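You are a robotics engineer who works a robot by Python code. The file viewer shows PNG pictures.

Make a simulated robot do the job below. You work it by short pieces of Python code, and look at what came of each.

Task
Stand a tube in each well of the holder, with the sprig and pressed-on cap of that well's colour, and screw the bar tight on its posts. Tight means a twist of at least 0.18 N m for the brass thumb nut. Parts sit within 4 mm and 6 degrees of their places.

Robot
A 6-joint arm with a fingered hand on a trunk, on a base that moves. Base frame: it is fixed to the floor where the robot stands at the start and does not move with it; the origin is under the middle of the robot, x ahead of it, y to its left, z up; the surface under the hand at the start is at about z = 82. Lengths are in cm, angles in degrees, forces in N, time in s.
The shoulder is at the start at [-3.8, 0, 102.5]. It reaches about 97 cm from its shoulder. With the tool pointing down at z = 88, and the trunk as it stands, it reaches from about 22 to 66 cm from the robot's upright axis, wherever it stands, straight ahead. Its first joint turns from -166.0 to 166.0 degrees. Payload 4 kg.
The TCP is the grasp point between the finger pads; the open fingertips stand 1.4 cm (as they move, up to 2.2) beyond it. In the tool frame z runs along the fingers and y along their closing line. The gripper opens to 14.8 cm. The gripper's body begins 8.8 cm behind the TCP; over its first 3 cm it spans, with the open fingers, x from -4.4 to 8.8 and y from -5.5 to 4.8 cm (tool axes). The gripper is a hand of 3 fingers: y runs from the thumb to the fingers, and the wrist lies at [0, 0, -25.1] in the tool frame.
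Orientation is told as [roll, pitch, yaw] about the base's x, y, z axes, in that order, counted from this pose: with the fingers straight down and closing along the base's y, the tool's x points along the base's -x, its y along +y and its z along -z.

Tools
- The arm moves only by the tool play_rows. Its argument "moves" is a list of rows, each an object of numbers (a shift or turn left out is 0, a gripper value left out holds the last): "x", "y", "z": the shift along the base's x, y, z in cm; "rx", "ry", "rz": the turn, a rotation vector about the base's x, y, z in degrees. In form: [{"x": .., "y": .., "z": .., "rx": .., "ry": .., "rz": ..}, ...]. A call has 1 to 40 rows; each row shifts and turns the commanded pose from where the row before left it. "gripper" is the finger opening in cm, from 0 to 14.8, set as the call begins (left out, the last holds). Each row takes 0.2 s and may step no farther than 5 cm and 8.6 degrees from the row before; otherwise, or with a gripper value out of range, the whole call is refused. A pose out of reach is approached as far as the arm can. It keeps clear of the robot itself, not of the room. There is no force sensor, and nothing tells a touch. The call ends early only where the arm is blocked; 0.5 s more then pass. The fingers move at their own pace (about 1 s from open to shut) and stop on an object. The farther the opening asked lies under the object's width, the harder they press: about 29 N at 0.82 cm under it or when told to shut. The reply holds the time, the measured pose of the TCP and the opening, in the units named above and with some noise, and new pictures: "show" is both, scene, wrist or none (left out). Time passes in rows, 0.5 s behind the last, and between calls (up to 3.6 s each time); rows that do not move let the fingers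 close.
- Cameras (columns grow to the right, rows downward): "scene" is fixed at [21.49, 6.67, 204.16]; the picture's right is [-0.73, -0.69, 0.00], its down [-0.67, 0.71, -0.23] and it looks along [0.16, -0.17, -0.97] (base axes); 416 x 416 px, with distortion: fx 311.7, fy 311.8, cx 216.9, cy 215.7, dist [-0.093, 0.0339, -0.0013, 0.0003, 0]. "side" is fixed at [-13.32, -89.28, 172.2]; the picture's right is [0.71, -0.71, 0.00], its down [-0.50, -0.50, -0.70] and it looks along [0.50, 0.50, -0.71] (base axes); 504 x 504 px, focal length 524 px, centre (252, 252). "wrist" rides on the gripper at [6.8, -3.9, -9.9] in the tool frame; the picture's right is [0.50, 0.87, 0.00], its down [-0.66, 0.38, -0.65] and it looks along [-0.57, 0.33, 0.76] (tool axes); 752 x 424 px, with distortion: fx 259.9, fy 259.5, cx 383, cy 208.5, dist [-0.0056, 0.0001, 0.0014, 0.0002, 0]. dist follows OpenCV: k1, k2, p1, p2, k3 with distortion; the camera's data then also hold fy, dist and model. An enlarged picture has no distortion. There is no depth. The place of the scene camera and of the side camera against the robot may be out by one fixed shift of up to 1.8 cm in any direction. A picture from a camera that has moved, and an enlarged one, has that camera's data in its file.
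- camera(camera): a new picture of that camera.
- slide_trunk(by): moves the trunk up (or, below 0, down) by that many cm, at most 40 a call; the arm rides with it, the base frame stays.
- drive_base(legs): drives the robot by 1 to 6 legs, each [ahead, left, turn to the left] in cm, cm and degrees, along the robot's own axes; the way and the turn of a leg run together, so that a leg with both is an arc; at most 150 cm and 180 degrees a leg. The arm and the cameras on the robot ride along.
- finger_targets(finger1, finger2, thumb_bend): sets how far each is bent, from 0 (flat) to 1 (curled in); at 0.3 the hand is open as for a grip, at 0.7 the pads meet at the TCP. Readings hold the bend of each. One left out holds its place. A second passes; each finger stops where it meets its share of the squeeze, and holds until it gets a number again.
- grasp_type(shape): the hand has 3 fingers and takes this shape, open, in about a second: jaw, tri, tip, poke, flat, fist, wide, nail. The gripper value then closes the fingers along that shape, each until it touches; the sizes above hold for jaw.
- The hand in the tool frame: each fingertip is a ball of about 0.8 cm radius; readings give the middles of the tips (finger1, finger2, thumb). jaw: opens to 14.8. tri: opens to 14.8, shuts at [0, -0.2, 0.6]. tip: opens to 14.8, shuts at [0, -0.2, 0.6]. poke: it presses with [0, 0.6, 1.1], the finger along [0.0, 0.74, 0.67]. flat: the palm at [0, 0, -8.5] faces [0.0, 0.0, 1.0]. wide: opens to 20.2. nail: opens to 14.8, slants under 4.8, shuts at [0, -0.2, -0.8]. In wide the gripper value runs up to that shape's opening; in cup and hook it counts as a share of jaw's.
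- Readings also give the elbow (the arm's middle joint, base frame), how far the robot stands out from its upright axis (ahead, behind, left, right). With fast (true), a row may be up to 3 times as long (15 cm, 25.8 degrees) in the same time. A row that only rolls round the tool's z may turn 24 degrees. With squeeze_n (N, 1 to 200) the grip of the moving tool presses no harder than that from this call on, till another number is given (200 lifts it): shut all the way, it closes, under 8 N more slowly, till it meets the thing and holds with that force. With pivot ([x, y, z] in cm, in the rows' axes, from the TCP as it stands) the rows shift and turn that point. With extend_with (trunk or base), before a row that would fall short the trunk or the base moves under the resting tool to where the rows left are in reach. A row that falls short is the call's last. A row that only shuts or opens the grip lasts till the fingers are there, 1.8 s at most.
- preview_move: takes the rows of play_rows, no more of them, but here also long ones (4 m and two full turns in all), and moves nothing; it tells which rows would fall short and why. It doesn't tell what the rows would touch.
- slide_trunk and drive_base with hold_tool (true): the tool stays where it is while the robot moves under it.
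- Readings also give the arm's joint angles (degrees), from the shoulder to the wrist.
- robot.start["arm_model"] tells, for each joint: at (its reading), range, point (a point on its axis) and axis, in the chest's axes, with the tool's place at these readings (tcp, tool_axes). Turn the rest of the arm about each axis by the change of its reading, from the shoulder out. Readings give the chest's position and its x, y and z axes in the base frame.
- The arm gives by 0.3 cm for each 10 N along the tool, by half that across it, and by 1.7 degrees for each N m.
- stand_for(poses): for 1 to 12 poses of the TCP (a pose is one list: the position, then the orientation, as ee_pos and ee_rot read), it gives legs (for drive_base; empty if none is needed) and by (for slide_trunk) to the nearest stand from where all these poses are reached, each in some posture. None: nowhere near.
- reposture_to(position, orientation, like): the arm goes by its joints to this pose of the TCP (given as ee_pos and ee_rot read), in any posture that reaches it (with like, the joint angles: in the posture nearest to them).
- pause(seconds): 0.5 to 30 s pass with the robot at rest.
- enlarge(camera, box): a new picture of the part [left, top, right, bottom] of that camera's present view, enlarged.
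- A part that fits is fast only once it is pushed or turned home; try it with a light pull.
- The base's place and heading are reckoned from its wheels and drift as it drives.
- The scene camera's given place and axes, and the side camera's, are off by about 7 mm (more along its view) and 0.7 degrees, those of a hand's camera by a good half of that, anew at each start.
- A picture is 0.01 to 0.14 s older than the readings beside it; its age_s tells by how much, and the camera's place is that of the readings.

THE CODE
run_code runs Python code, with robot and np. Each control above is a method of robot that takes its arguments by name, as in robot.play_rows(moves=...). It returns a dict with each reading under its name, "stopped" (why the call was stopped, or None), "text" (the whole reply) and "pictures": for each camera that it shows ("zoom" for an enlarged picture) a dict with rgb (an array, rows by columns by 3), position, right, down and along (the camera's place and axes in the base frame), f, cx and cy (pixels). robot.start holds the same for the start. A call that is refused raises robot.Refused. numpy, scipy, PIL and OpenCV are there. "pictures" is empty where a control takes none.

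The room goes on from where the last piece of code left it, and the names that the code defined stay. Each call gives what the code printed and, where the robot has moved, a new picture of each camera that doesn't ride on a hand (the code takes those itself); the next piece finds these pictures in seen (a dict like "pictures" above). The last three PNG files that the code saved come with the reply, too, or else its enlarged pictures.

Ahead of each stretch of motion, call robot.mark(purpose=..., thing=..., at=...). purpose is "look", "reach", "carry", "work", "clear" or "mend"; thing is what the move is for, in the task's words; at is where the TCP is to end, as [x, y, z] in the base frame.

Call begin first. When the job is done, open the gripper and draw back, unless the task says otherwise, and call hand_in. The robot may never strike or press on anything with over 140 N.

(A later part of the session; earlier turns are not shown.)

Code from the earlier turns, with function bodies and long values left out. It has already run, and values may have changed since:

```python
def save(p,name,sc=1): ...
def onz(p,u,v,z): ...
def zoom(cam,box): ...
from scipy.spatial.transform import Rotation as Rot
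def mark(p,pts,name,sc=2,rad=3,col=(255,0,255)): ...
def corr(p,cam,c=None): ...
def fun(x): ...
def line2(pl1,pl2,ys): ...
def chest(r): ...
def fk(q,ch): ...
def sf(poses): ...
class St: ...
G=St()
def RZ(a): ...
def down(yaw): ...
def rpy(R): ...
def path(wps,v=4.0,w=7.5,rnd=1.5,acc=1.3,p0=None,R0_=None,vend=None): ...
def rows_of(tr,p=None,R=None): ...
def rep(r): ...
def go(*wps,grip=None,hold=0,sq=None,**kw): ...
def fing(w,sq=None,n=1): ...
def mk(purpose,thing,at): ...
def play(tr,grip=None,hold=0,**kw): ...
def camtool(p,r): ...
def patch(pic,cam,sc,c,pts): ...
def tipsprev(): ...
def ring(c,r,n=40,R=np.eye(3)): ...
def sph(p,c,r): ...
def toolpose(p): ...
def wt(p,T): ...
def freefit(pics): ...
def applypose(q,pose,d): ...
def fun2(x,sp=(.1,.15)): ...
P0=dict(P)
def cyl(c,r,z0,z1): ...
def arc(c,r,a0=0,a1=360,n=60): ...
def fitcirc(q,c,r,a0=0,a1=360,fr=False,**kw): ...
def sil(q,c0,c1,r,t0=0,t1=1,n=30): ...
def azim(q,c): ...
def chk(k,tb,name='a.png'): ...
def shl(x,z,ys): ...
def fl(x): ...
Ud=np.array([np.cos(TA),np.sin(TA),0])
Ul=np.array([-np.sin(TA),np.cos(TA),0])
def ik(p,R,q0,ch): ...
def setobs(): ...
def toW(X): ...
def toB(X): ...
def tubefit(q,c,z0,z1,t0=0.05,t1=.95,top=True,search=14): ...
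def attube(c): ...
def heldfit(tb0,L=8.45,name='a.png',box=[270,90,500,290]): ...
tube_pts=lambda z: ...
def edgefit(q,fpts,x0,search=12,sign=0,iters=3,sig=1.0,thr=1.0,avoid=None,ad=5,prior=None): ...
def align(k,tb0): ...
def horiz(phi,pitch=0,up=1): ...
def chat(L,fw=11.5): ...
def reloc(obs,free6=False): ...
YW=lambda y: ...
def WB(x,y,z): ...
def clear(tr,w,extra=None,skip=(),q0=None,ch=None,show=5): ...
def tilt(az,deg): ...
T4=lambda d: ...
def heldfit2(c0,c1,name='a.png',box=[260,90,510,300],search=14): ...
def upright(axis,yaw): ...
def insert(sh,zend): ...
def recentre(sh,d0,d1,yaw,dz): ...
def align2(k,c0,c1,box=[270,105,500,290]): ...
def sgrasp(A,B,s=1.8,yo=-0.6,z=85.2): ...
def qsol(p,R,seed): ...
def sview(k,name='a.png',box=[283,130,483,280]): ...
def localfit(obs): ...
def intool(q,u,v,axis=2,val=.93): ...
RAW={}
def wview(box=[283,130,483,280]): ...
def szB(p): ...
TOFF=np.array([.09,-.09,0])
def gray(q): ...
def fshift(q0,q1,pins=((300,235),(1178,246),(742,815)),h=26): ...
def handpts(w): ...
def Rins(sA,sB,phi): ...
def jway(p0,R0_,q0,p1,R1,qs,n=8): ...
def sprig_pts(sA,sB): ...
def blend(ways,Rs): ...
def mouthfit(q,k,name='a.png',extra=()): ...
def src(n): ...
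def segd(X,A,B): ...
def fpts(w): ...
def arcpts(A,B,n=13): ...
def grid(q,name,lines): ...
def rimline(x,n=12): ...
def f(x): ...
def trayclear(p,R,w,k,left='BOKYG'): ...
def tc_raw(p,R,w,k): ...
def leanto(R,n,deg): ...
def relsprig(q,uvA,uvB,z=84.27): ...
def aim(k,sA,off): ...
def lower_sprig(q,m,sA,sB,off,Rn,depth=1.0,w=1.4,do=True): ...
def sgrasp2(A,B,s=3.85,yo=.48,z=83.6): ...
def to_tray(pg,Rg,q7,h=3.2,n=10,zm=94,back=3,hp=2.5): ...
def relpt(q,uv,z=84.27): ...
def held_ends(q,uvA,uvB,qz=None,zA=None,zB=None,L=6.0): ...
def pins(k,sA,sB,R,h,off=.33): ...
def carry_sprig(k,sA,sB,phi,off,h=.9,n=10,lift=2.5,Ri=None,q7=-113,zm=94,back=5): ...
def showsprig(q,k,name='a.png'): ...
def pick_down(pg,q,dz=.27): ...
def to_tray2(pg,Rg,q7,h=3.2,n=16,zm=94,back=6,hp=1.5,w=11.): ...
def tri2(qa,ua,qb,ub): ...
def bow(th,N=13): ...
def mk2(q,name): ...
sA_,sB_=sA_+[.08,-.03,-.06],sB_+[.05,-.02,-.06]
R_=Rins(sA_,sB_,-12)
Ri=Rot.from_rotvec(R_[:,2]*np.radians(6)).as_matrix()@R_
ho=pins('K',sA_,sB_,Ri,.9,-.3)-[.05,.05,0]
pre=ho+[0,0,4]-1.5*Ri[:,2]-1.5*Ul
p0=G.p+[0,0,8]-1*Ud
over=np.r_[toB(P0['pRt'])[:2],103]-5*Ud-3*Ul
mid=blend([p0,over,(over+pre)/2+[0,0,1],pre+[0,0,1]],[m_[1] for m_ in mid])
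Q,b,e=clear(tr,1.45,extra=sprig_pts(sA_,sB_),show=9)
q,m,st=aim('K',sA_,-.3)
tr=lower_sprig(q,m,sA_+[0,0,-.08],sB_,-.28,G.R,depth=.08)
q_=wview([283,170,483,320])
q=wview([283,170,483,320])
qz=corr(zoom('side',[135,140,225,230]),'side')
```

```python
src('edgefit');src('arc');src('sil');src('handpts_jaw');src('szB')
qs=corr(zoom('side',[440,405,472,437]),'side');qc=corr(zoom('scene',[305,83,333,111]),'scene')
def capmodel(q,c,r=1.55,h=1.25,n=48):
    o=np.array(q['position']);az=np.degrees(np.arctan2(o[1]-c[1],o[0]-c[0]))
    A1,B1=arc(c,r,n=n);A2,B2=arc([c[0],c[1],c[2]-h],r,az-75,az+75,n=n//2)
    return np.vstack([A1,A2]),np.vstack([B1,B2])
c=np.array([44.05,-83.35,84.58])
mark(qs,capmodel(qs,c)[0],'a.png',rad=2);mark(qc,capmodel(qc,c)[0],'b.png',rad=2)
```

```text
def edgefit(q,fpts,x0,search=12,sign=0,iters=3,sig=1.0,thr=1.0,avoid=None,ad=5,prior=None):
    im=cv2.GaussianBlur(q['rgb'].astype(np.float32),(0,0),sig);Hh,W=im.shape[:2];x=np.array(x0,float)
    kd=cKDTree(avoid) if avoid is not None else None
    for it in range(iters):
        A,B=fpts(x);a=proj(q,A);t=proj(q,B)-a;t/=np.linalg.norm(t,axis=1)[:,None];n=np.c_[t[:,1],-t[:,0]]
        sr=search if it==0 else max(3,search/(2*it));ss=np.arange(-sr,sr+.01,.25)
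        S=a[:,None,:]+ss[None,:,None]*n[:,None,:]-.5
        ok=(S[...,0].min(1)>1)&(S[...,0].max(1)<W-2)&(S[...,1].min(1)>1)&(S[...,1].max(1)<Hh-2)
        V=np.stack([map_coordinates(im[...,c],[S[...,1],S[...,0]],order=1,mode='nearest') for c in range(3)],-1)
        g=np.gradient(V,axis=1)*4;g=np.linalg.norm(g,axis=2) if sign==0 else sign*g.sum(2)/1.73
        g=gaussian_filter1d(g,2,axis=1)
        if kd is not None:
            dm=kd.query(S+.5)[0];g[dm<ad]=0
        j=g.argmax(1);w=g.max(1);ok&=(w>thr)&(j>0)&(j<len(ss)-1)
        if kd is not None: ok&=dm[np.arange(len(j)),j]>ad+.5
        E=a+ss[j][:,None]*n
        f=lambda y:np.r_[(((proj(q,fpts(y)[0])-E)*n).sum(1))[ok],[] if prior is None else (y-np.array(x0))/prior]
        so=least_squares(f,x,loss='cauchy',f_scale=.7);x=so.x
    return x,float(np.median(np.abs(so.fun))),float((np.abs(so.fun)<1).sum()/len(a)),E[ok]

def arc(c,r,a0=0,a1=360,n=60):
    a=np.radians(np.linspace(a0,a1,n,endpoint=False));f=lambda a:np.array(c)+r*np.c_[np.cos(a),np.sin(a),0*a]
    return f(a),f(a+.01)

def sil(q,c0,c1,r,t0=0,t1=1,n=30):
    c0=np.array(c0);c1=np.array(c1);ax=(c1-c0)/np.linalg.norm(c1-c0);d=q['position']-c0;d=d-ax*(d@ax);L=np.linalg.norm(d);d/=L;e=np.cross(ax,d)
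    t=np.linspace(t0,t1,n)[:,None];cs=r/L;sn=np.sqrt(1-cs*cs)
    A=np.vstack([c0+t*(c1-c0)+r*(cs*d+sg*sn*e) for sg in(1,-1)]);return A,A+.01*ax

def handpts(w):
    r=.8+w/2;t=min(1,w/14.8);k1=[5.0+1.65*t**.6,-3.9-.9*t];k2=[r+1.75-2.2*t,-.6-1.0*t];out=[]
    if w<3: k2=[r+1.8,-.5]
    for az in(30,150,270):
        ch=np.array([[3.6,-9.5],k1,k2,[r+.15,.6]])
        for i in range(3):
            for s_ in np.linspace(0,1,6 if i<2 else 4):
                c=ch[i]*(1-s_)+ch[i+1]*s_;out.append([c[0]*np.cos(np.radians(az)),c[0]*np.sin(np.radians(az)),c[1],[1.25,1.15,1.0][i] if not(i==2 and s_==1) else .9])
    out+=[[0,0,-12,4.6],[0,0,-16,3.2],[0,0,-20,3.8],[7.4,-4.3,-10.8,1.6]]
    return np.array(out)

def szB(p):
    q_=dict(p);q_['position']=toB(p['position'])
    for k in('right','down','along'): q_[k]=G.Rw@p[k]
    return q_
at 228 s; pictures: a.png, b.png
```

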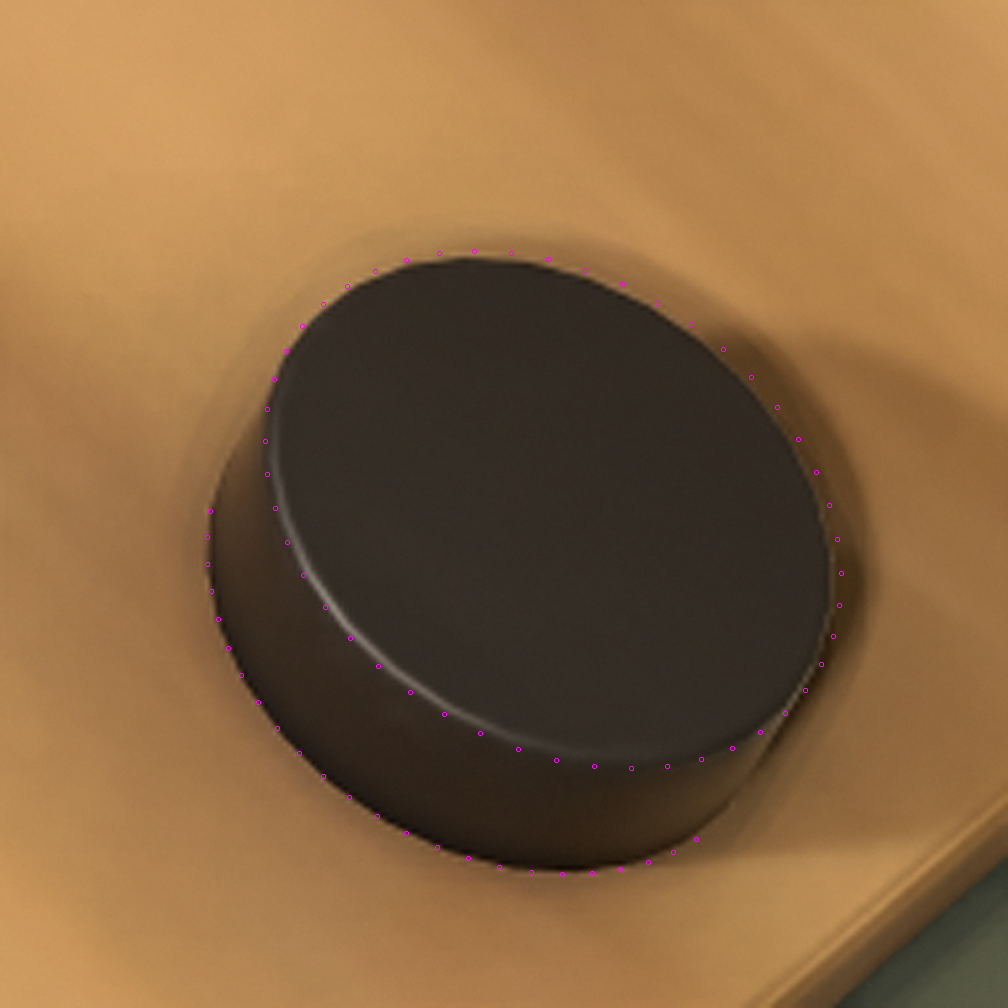

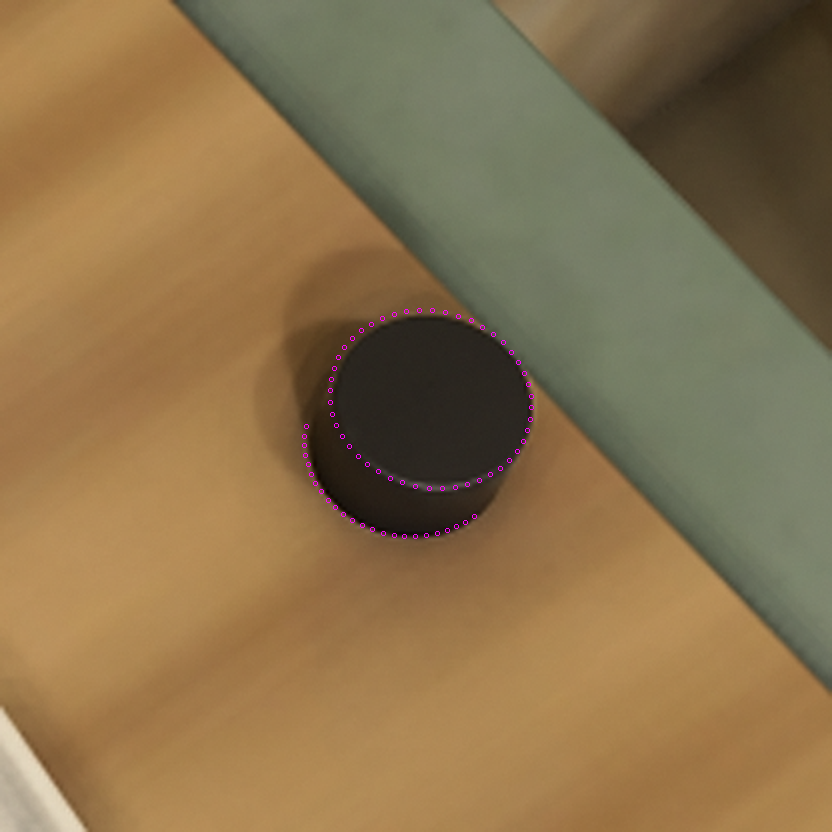

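```python
P0['cK']=np.array([44.05,-83.35,84.58])
sc=corr(robot.camera(camera='scene')['pictures']['scene'],'scene')
print('fridge foot',onz(sc,343,128,0),onz(sc,410,200,0))
CAPZ=84.82
pg=np.r_[toB(P0['cK'])[:2]+TOFF[:2],CAPZ];Rg=down(-50)
p0=G.p+[0,0,4.5]-1.0*G.R[:,2];pre=pg+[0,0,7]
mid,qa,qb=jway(p0,G.R,G.r['joint angles'],pre,Rg,[52,40,0,70,10,55,-100],12);print(qb.round())
over=np.r_[toB(P0['pRt'])[:2],103]-3*Ud-3*Ul
mid=blend([p0+[0,0,1.5],over,np.r_[(pre[:2]+over[:2])/2-2*Ud[:2],96],pre+[0,0,1]],[m_[1] for m_ in mid])
tr=path([(G.p+[0,0,1.5],None,1.5),(p0,None)]+mid+[(pre,Rg)],rnd=1.2,w=8.3,v=4.8)
Q,b,e=clear(tr,2.2,show=8)
G.shape='jaw';clear([(pre,Rg)],14.8,q0=Q[-1]);clear([(pg,Rg)],4.5,q0=Q[-1]);G.shape='nail'
pv=robot.preview_move(moves=rows_of(tr)[:40]);print(pv['text'][:60])
```

```text
fridge foot [  31.03 -138.96    0.  ] [ -37.68 -128.09    0.  ]
[ 53.  45.   0.  54.   9.  75. -95.]
31 rows; ikerr 0.00 far 67.6 qmin [ -65.   15.   54. -108.   73. -127.] qmax [ 53.  47. 106.   9. 100. -95.] dq 7.0 [('tB', (0.25, 0)), ('tK', (0.34, 0)), ('studL', (0.78, 0)), ('shelf', (0.96, 25)), ('postL', (2.7, 0)), ('block', (3.33, 0)), ('tR', (4.51, 0)), ('studR', (4.92, 12))]
1 rows; ikerr 0.00 far 67.6 qmin [ 53.  45.  54.   9.  75. -95.] qmax [ 53.  45.  54.   9.  75. -95.] dq 0 [('shelf', (3.33, 0)), ('table', (7.02, 0)), ('cK', (8.45, 0)), ('tray', (14.35, 0)), ('bar', (26.88, 0))]
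1 rows; ikerr 0.00 far 66.5 qmin [ 52.  49.  59.   9.  66. -95.] qmax [ 52.  49.  59.   9.  66. -95.] dq 0 [('table', (0.02, 0)), ('cK', (0.56, 0)), ('shelf', (8.75, 0)), ('tray', (15.04, 0)), ('bar', (28.47, 0))]
every row is in reach
fingertips at the last pose, as now be
at 228 s; pictures: scene, side
```

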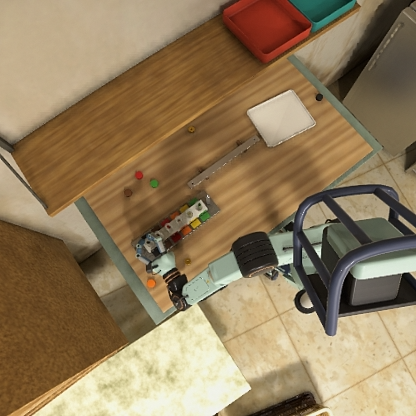

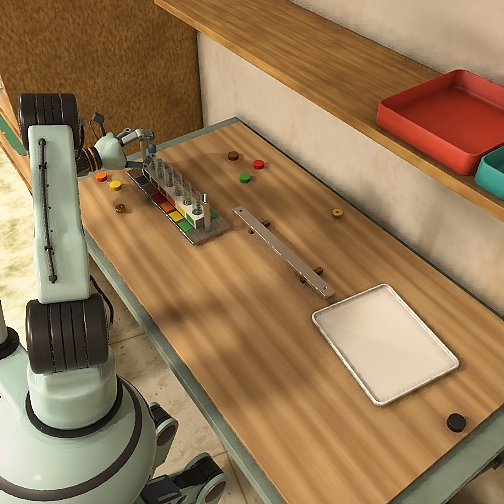

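```python
pre=pg+[0,0,5.5]-1*Ud
mid,qa,qb=jway(p0,G.R,G.r['joint angles'],pre,Rg,[52,40,0,70,10,55,-100],12)
mid=blend([p0+[0,0,1.5],over,np.r_[(pre[:2]+over[:2])/2-5*Ud[:2],94.5],pre+[0,0,1]-2*Ud+3*Ul],[m_[1] for m_ in mid])
tr=path([(G.p+[0,0,1.5],None,1.5),(p0,None)]+mid+[(pre,Rg)],rnd=1.2,w=8.3,v=4.8)
Q,b,e=clear(tr,2.2,show=8)
assert b['shelf'][0]>2 and len(tr)<=40
mk('reach','black cap',pg)
play(tr)
G.r=robot.grasp_type(shape='jaw');G.shape='jaw';print(G.r['fingertips'],G.r['stopped'])
q=wview([283,70,483,220])
def capfit(q,c,name='a.png',r=1.52,h=1.25,pr=.15,search=14):
    x,e,fr,E=edgefit(q,lambda x:capmodel(q,x,r,h),c,search=search,thr=.6,prior=np.array([2,2,pr]))
    mark(q,capmodel(q,x,r,h)[0],name,rad=1);print('cap',x,round(e,2),round(fr,2));return x
c=capfit(q,toB(P0['cK'])+TOFF);a,B=toolpose(RAW[id(q)]);print(a-G.p,c-a+G.p,pg)
```

```text
31 rows; ikerr 0.00 far 66.6 qmin [ -65.   12.   58. -108.   67. -127.] qmax [ 53.  47. 110.   9. 100. -95.] dq 8.2 [('tB', (0.26, 0)), ('tK', (0.35, 0)), ('studL', (0.79, 0)), ('postL', (2.72, 0)), ('block', (3.34, 0)), ('shelf', (3.75, 25)), ('tR', (4.51, 0)), ('studR', (5.17, 10))]
t 234.9 pos [43.16, -82.38, 90.36] err [0.19 0.2  0.04] [ 0.14 -0.01  0.1 ] w 2.19 q [52.8, 44.2, 0.0, 58.1, 9.1, 71.5, -95.2]  
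[[6.91, 3.98, 0.64], [-6.93, 4.05, 0.62], [-0.01, -8.07, 0.65]] None
cap [ 44.07 -82.94  84.51] 0.21 0.88
[0.22 0.09 0.02] [ 43.85 -83.03  84.49] [ 43.96 -82.75  84.82]
at 236 s; pictures: scene, side, a.png
```

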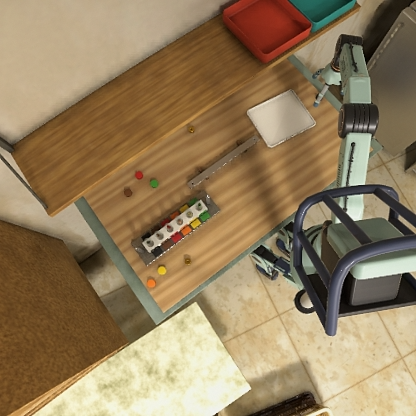

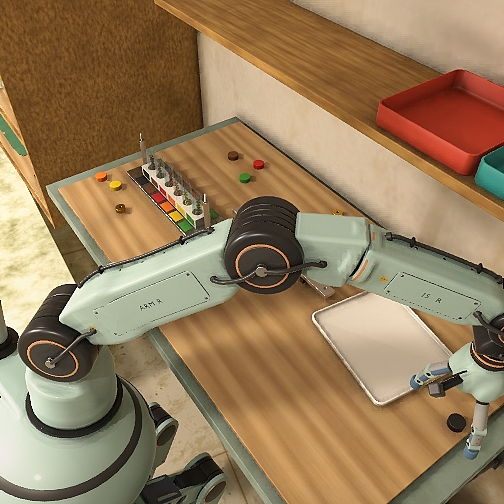

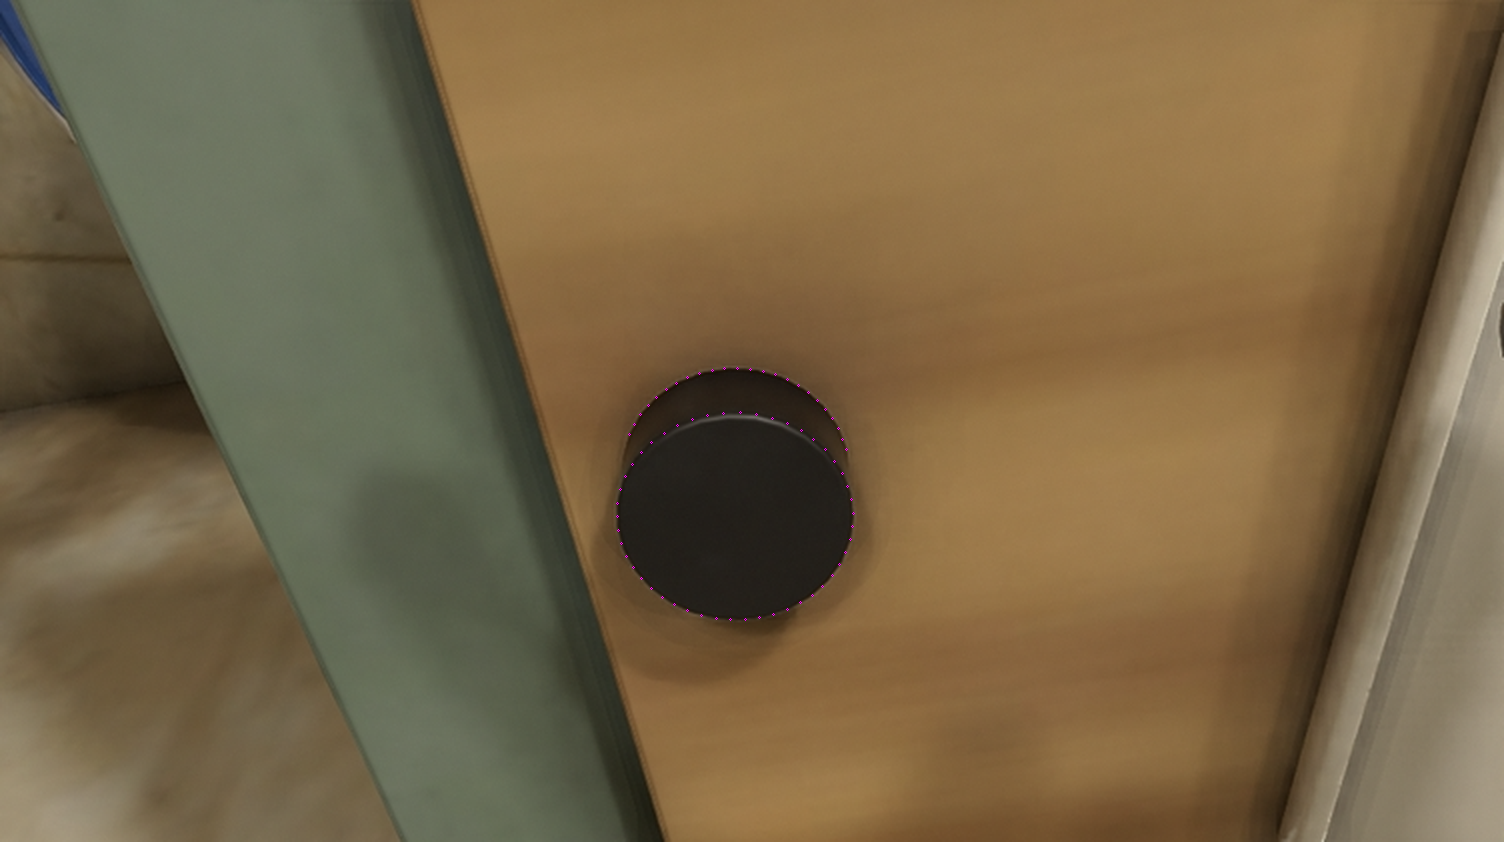

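```python
cc=c-a+G.p;pg=np.r_[cc[:2],cc[2]+.25]
tr=path([(pg+[0,0,2.8],None,1.),(pg+[0,0,.6],None,1.),(pg,None,.5)],rnd=.5);print(len(tr))
play(tr,grip=4.4)
print(G.r['fingertips'])
q=wview();a,B=toolpose(RAW[id(q)]);c=capfit(q,pg-[0,0,.25]+a-G.p);print('in tool',B.T@(c-a))
```

```text
7
t 237.7 pos [43.94, -83.07, 84.91] err [ 0.09 -0.04  0.17] [ 0.14 -0.01  0.1 ] w 4.95 q [51.8, 49.1, 0.0, 57.8, 9.3, 66.8, -95.1]  
[[2.73, 1.57, 0.56], [-2.74, 1.52, 0.6], [0.0, -3.53, 0.64]]
cap [ 44.07 -82.95  84.45] 0.24 0.86
in tool [-0.01  0.15  0.43]
at 238 s; pictures: scene, side, a.png
```

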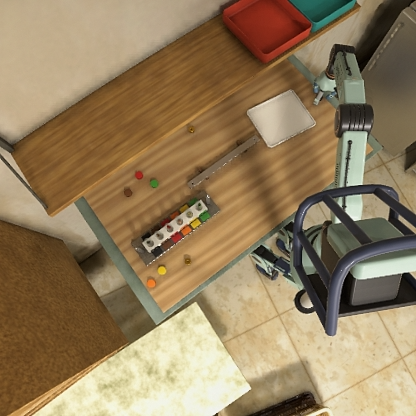

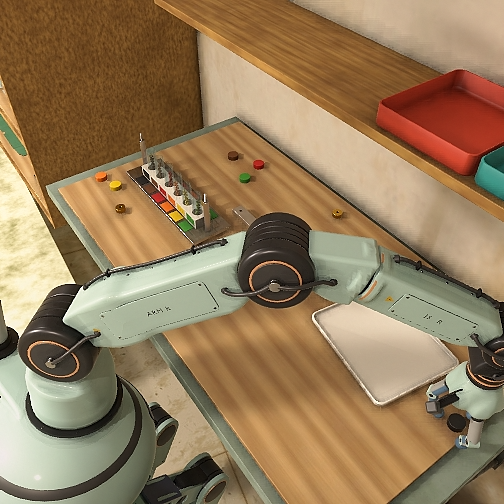

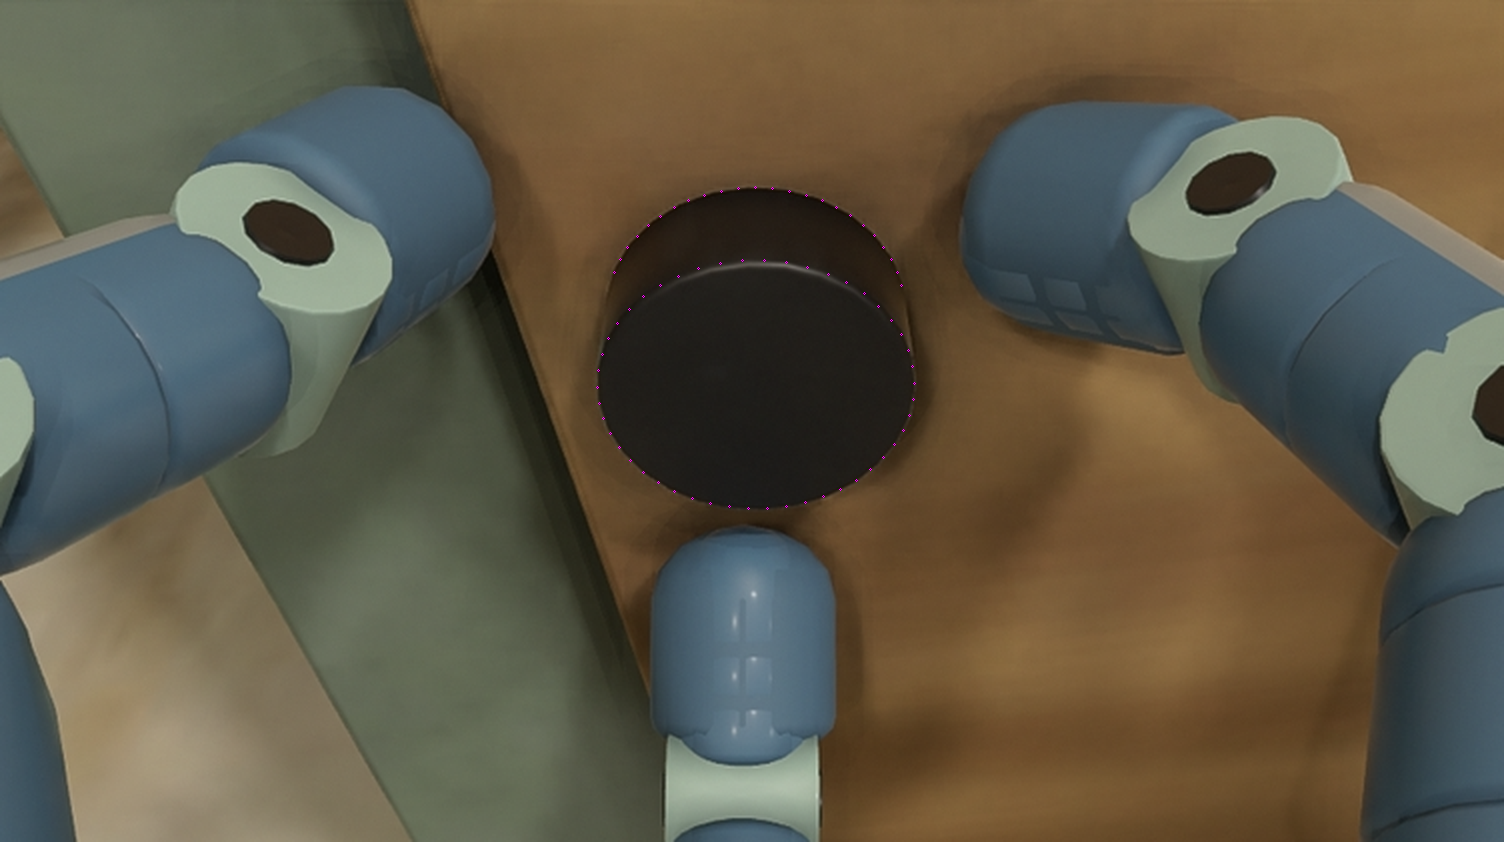

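```python
r_=robot.camera(camera='wrist');print({k:r_.get(k) for k in('time_s','ee_pos','gripper_width','fingertips','bend')})
q=wview();a,B=toolpose(RAW[id(q)]);save(q,'a.png',1)
for rr in(1.48,1.5,1.52,1.55):
    c=capfit(q,pg-[0,0,.25]+a-G.p,name='b.png',r=rr,pr=3);print(rr,'in tool',B.T@(c-a))
x,e,fr,E=edgefit(q,lambda x:capmodel(q,x[:3],1.5,x[3]),np.r_[c,1.25],search=8,thr=.6);print(x,e,fr)
qz=corr(zoom('side',[425,390,495,460]),'side');save(qz,'b.png',2)
```

```text
{'time_s': None, 'ee_pos': None, 'gripper_width': None, 'fingertips': None, 'bend': None}
cap [ 43.89 -82.88  84.7 ] 0.29 0.89
1.48 in tool [0.16 0.05 0.18]
cap [ 43.98 -82.91  84.57] 0.26 0.9
1.5 in tool [0.07 0.1  0.31]
cap [ 44.07 -82.95  84.44] 0.23 0.89
1.52 in tool [-0.01  0.15  0.43]
cap [ 44.21 -83.    84.26] 0.3 0.88
1.55 in tool [-0.14  0.23  0.62]
[ 43.99 -82.92  84.56   1.25] 0.2594989484910701 0.9027777777777778
at 238 s; pictures: a.png, b.png
```

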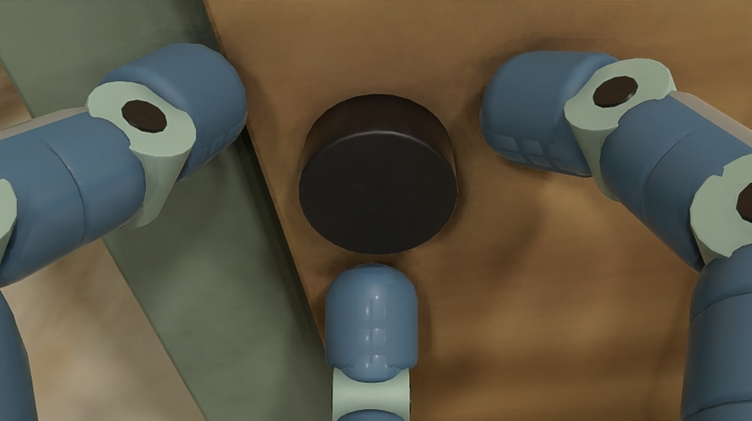

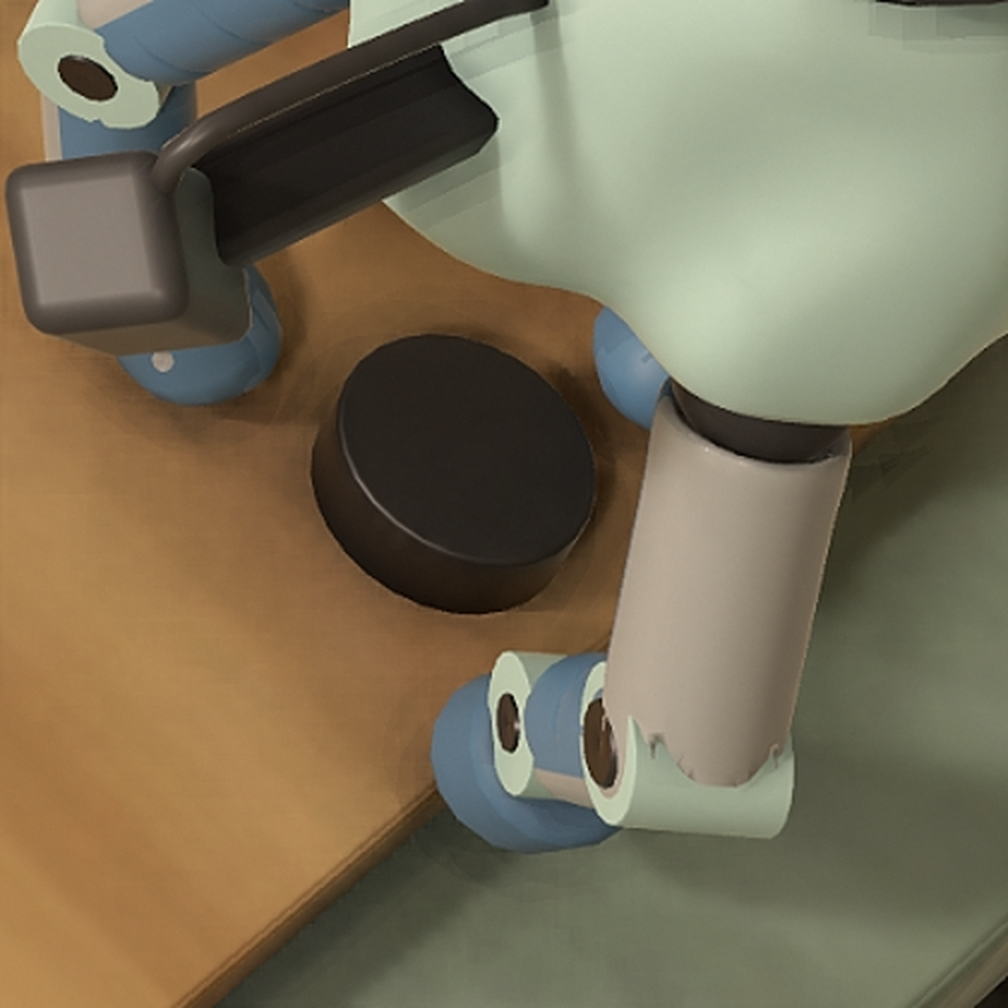

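```python
play([(G.p+[0,0,.25]+.1*G.R[:,1],G.R)],hold=1)
fing(0,sq=15)
print(G.r['fingertips'])
q=wview();save(q,'b.png',1)
mk('carry','black cap',toB(P0['wK'])+[0,0,7])
go((G.p+[0,0,3],None,1.5))
q=wview();a,B=toolpose(RAW[id(q)]);c=capfit(q,a+B@[0,.1,.33],r=1.5,pr=3);print('in tool',B.T@(c-a),G.r['fingertips'])
```

```text
t 238.3 pos [43.97, -82.9, 85.06] err [0.04 0.07 0.07] [0.08 0.06 0.1 ] w 4.3 q [51.7, 48.8, 0.0, 57.9, 9.2, 67.0, -94.9]  
t 239.8 pos [43.98, -82.86, 85.62] err [0.05 0.11 0.63] [0.  0.  0.1] w 2.54 q [51.8, 48.5, 0.0, 57.8, 9.2, 67.2, -94.9]  
[[1.42, 0.87, 0.41], [-1.22, 0.87, 0.36], [-0.07, -1.63, 0.4]]
t 240.8 pos [44.04, -83.03, 87.92] err [ 0.11 -0.06 -0.07] [0.08 0.06 0.1 ] w 2.47 q [52.2, 47.3, 0.0, 56.1, 9.1, 70.3, -94.8]  
cap [ 44.16 -83.05  87.52] 1.09 0.28
in tool [-0.13  0.12  0.45] [[1.42, 0.87, 0.41], [-1.27, 0.7, 0.38], [-0.07, -1.63, 0.4]]
at 241 s; pictures: scene, side, b.png, a.png
```

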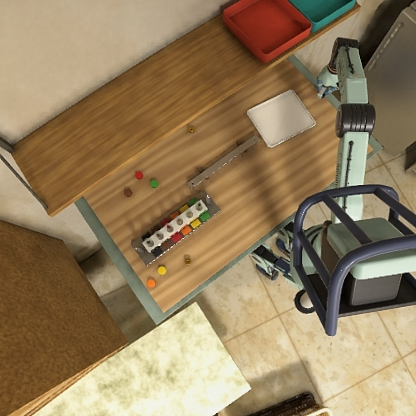

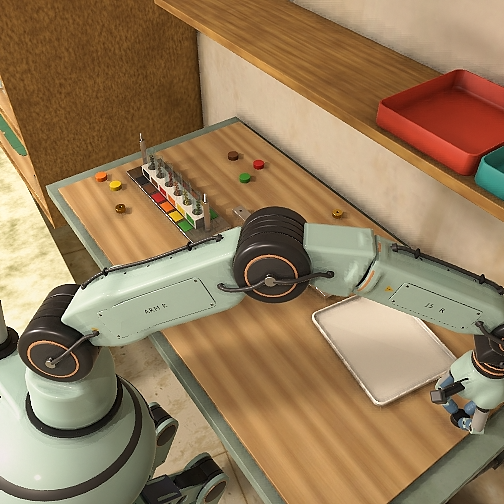

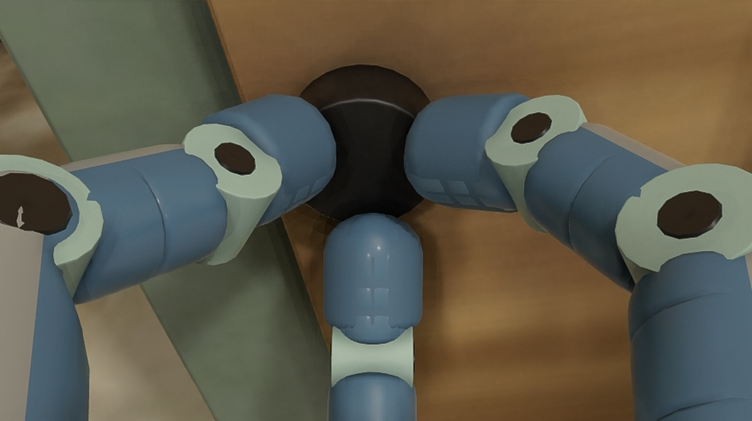

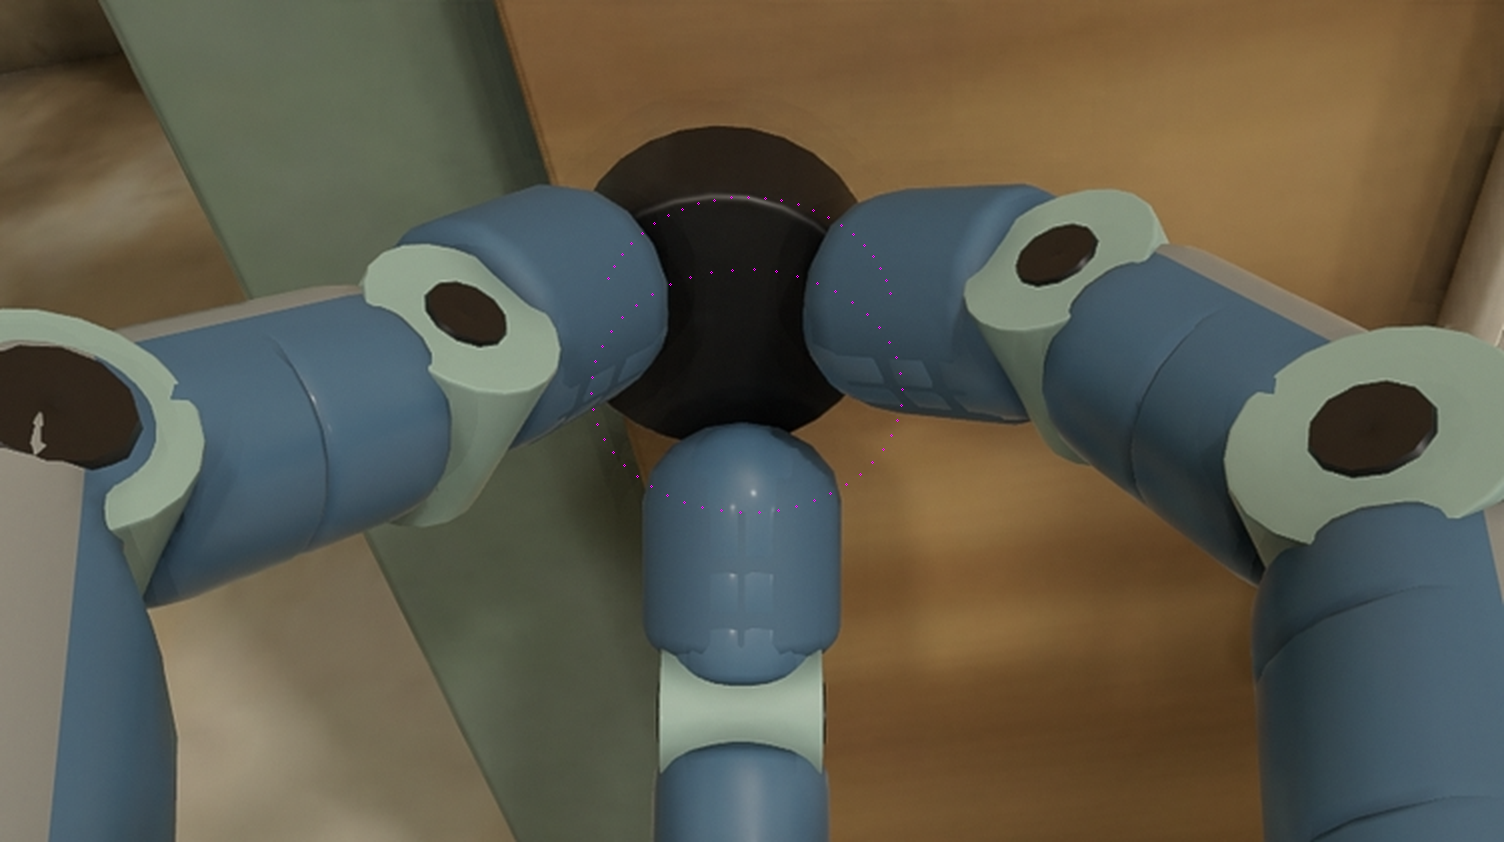

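```python
def capmodel2(q,c,r=1.5,rb=1.52,h=1.25,R=None):
    o=np.array(q['position']);az=np.degrees(np.arctan2(o[1]-c[1],o[0]-c[0]))
    parts=[arc([0,0,0],r,az-25,az+25,10),arc([0,0,-h],rb,az-55,az+55,20),arc([0,0,0],r,az+115,az+150,8),arc([0,0,0],r,az-150,az-115,8)]
    R=np.eye(3) if R is None else R
    return np.vstack([p[0] for p in parts])@R.T+c,np.vstack([p[1] for p in parts])@R.T+c
c0=a+B@[0,-.1,1.1]
x,e,fr,E=edgefit(q,lambda x:capmodel2(q,x),c0,search=14,thr=.5,prior=np.array([2,2,.3]));print(B.T@(x-a),e,fr)
mark(q,np.vstack([capmodel2(q,x)[0],arc(x,1.5)[0]]),'a.png',rad=1)
qz=corr(zoom('side',[440,390,490,440]),'side');save(qz,'b.png',2)
qc=corr(zoom('scene',[305,70,345,110]),'scene');save(qc,'c.png',2)
print(G.r['bend'])
```

```text
[ 0.1  -0.31  1.04] 0.23625630527580532 0.782608695652174
[0.67, 0.67, 0.63]
at 241 s; pictures: a.png, b.png, c.png
```

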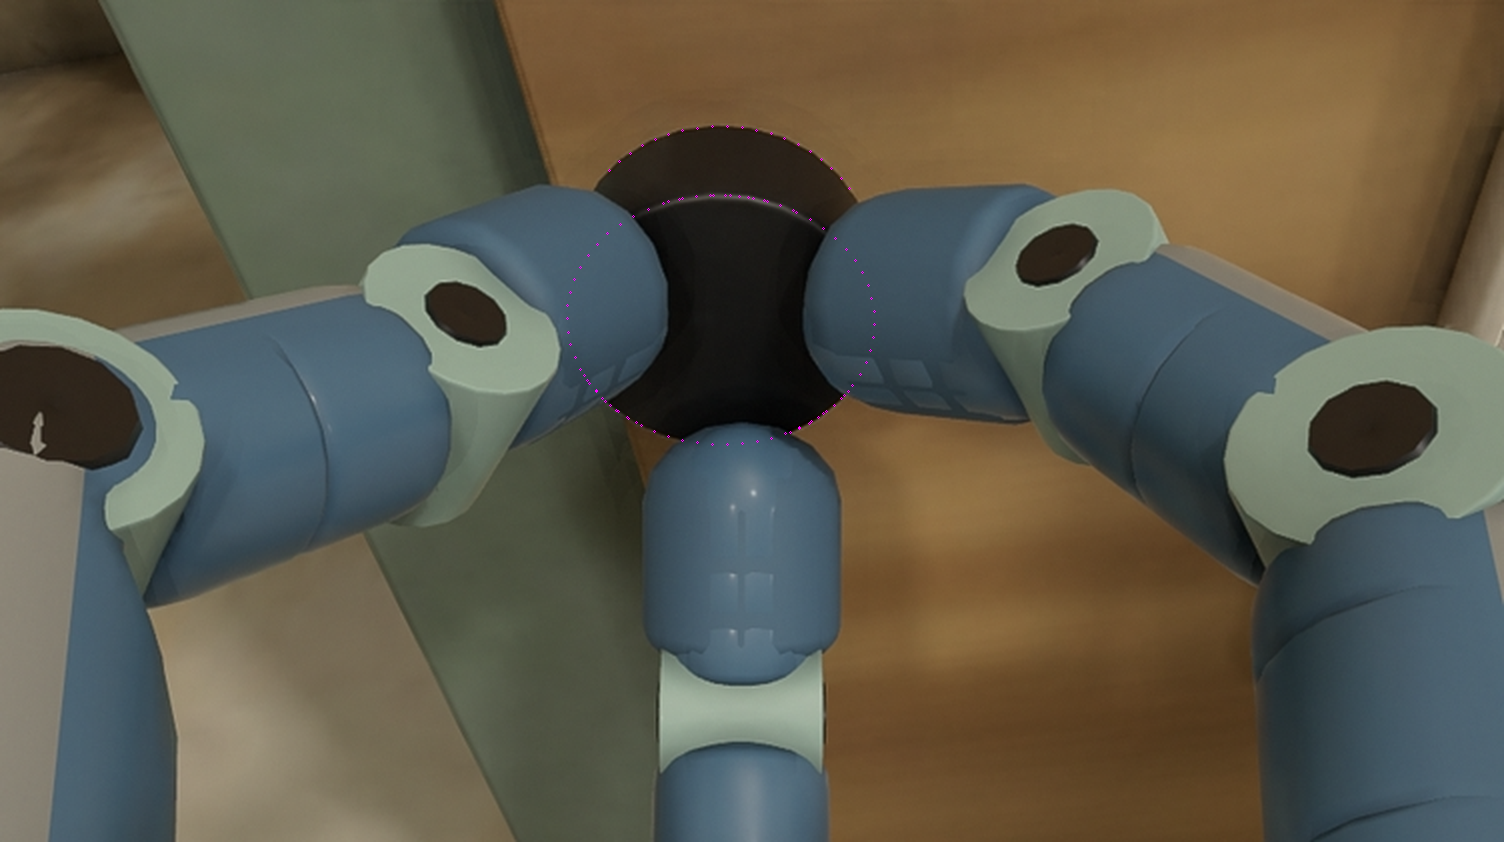

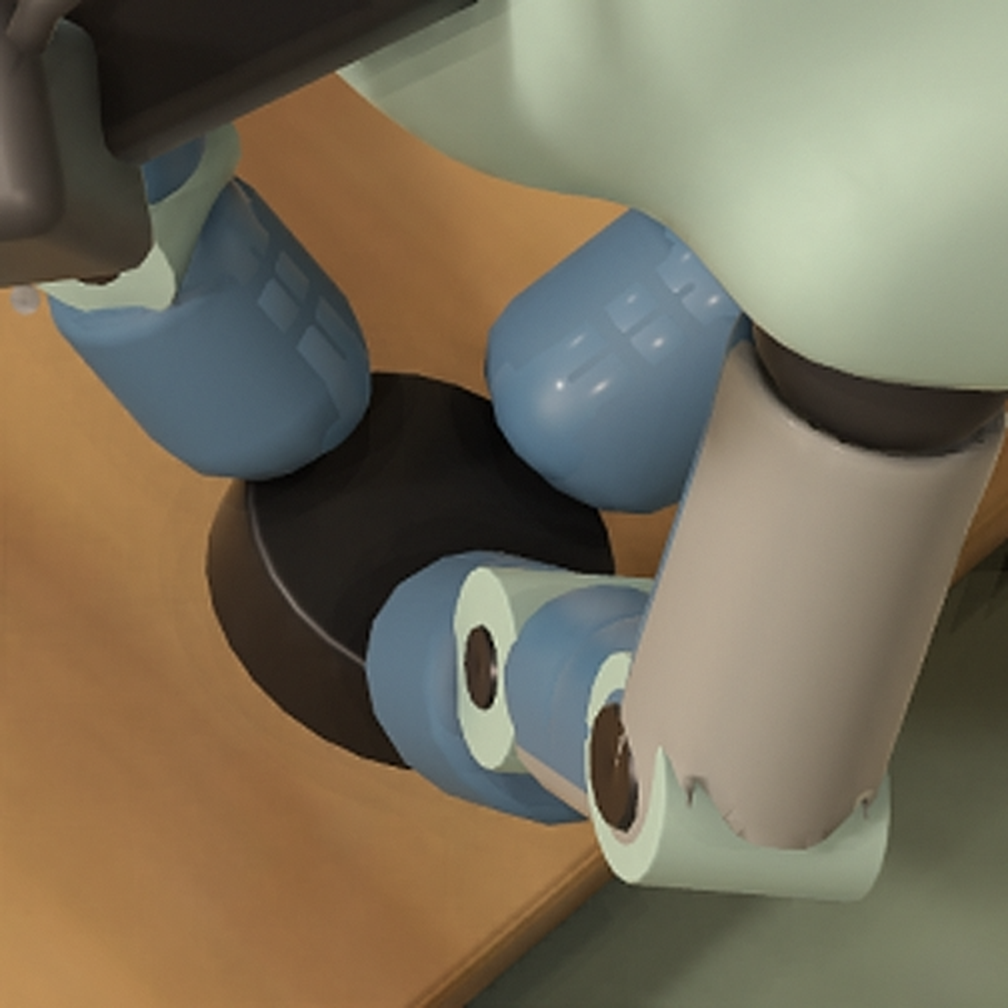

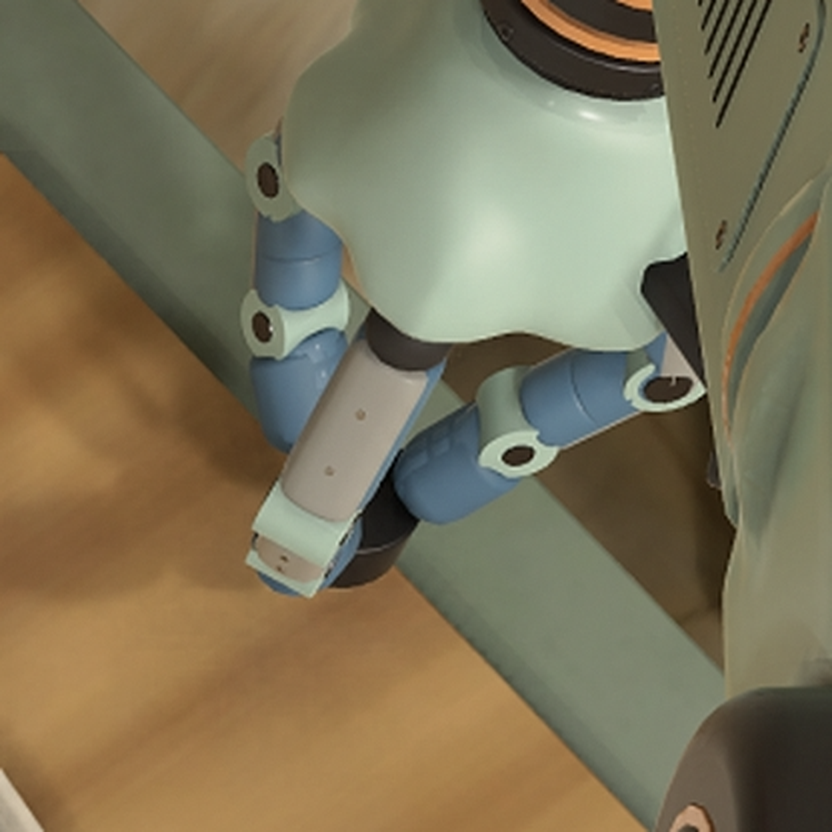

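```python
q_0=q;x0_=B.T@(x-a)
G.r=robot.pause(seconds=3);print(G.r['gripper_width'],G.r['fingertips'])
q=wview();a,B=toolpose(RAW[id(q)])
x,e,fr,E=edgefit(q,lambda x:capmodel2(q,x),a+B@x0_,search=10,thr=.5,prior=np.array([2,2,.3]));print(x0_,B.T@(x-a),e,fr)
d=np.abs(q['rgb'].astype(int)-q_0['rgb'].astype(int)).sum(2);save(np.clip(d*4,0,255).astype(np.uint8),'a.png',1);save(q,'b.png',1)
```

```text
2.47 [[1.42, 0.87, 0.41], [-1.27, 0.7, 0.38], [-0.07, -1.63, 0.4]]
[ 0.1  -0.31  1.04] [ 0.1  -0.31  1.04] 0.20387105178297588 0.8043478260869565
at 244 s; pictures: scene, side, a.png, b.png
```

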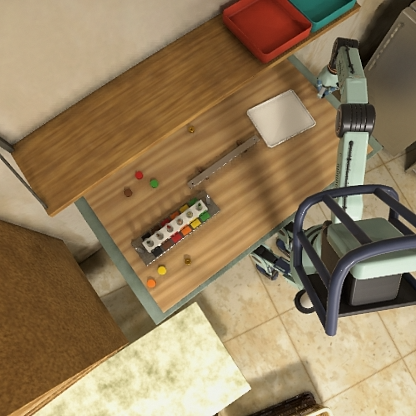

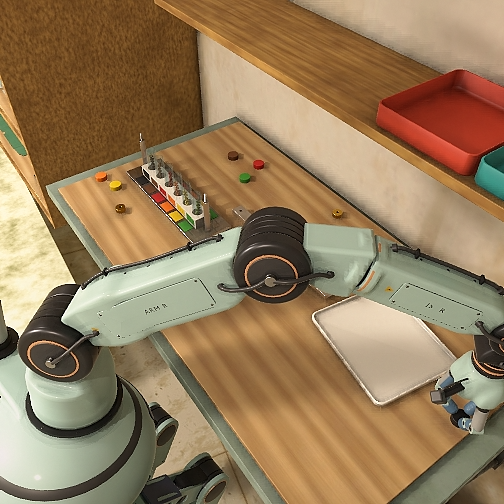

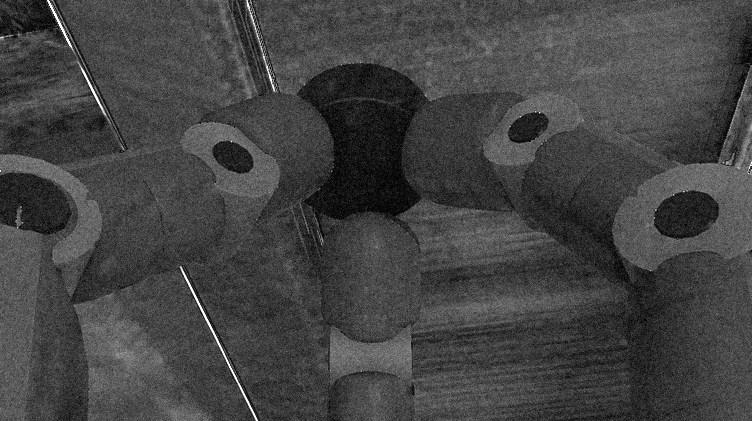

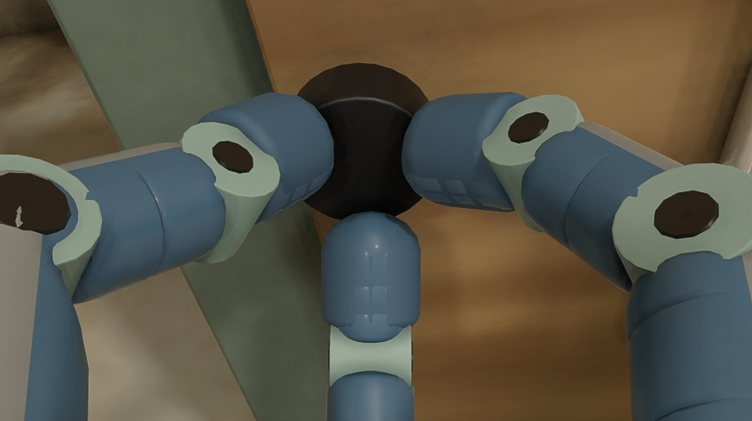

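```python
CAPT=B.T@(x-a)
DL=20.5
tgt=toB(P0['wK']-(DL+1.5)*Ul-2.5*Ud);tgt[2]=101.5
tr=path([(G.p+[0,0,3]-4*Ud+3*Ul,None),(np.r_[(G.p[:2]+tgt[:2])/2-5*Ud[:2],97.5],down(-45)),(tgt-5*Ul,down(-39)),(tgt,None)],v=4.6,rnd=2.5)
Q,b,e=clear(tr,2.5,extra=np.array([[0,-.3,1.3,1.9]]),show=6)
assert b['shelf'][0]>2 and b['studR'][0]>2
mk('carry','black cap',toB(P0['wK'])+[0,0,7])
play(tr)
hd=np.radians(G.r['robot x, y, heading'][2]) if 'robot x, y, heading' in G.r else 0
print([k for k in G.r if k not in('text','pictures')],G.r['gripper_width'],G.r['stands out'] if 'stands out' in G.r else '')
u=RZ(-np.degrees(hd))@G.Rw@Ul*DL;print(u)
```

```text
20 rows; ikerr 0.00 far 66.3 qmin [-32.  -5.  59.  -6.  55. -96.] qmax [ 53.  45. 117.   9.  69. -17.] dq 9.6 [('cK', (0.68, 0)), ('table', (1.98, 0)), ('studR', (3.13, 17)), ('postR', (4.88, 17)), ('tG', (5.46, 19)), ('tY', (6.14, 19))]
t 248.2 pos [43.99, -8.28, 101.57] err [-0.23  0.09  0.07] [ 0.28  0.03 -0.3 ] w 2.52 q [-32.6, 8.9, 0.0, 95.3, -6.2, 66.7, -16.2]  
['stopped', 'time_s', 'ee_pos', 'ee_rot', 'gripper_width', 'shape', 'bend', 'fingertips', 'joint angles', 'elbow', "joints allow a turn about the tool's z of", 'trunk travel left (down, up)', 'robot x, y, heading', 'stands out', 'chest position', 'chest axes'] 2.52 [44.6, 31.3, 35.8, 26.0]
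[ 3.28 20.24  0.  ]
at 248 s; pictures: scene, side
```

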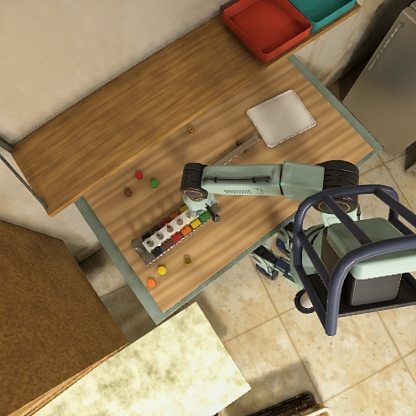

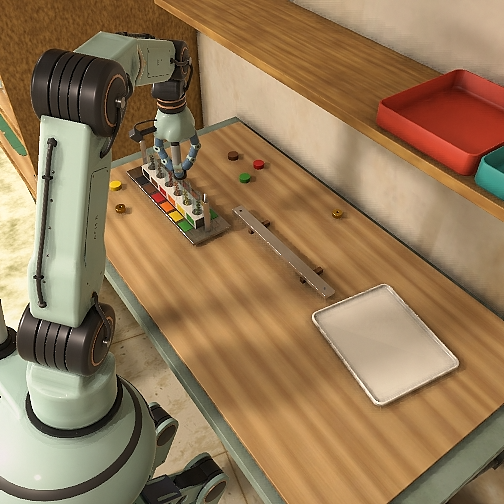

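```python
r0=G.r;b0=np.array(r0['robot x, y, heading'])
G.r=robot.drive_base(legs=[[3.25,20.25,0]]);b1=np.array(G.r['robot x, y, heading'])
Rd=RZ(b1[2]-b0[2]);G.p=Rd@(G.p-[b0[0],b0[1],0])+[b1[0],b1[1],0];G.R=Rd@G.R
print(G.r['stopped'],b0,b1,G.p,G.r['ee_pos'],G.r['ee_rot'],G.r['gripper_width'],G.r['chest position'])
wp=robot.camera(camera='wrist')['pictures']['wrist'];qw=corr(wp,'wrist')
names=['pLt','pLs','b1','b2','k1','k2','qK0','qK1','qK2','qK3','qB0','qB1','qB2','qB3','qR0','qR1','cY','cO','cB','cR','cG','nA']
mark(qw,[toB(P0[k]) for k in names],'a.png',rad=3)
q=wview([263,20,503,200]);mark(q,[toB(P0[k]) for k in names],'b.png',rad=3)
```

```text
None [  5.43 -31.54  -0.2 ] [  8.71 -11.82   0.3 ] [ 47.29  11.69 101.5 ] [47.09, 11.69, 101.51] [0.3, 0.1, -39.0] 2.52 [1.76, -12.24, 103.05]
at 251 s; pictures: scene, side, a.png, b.png
```

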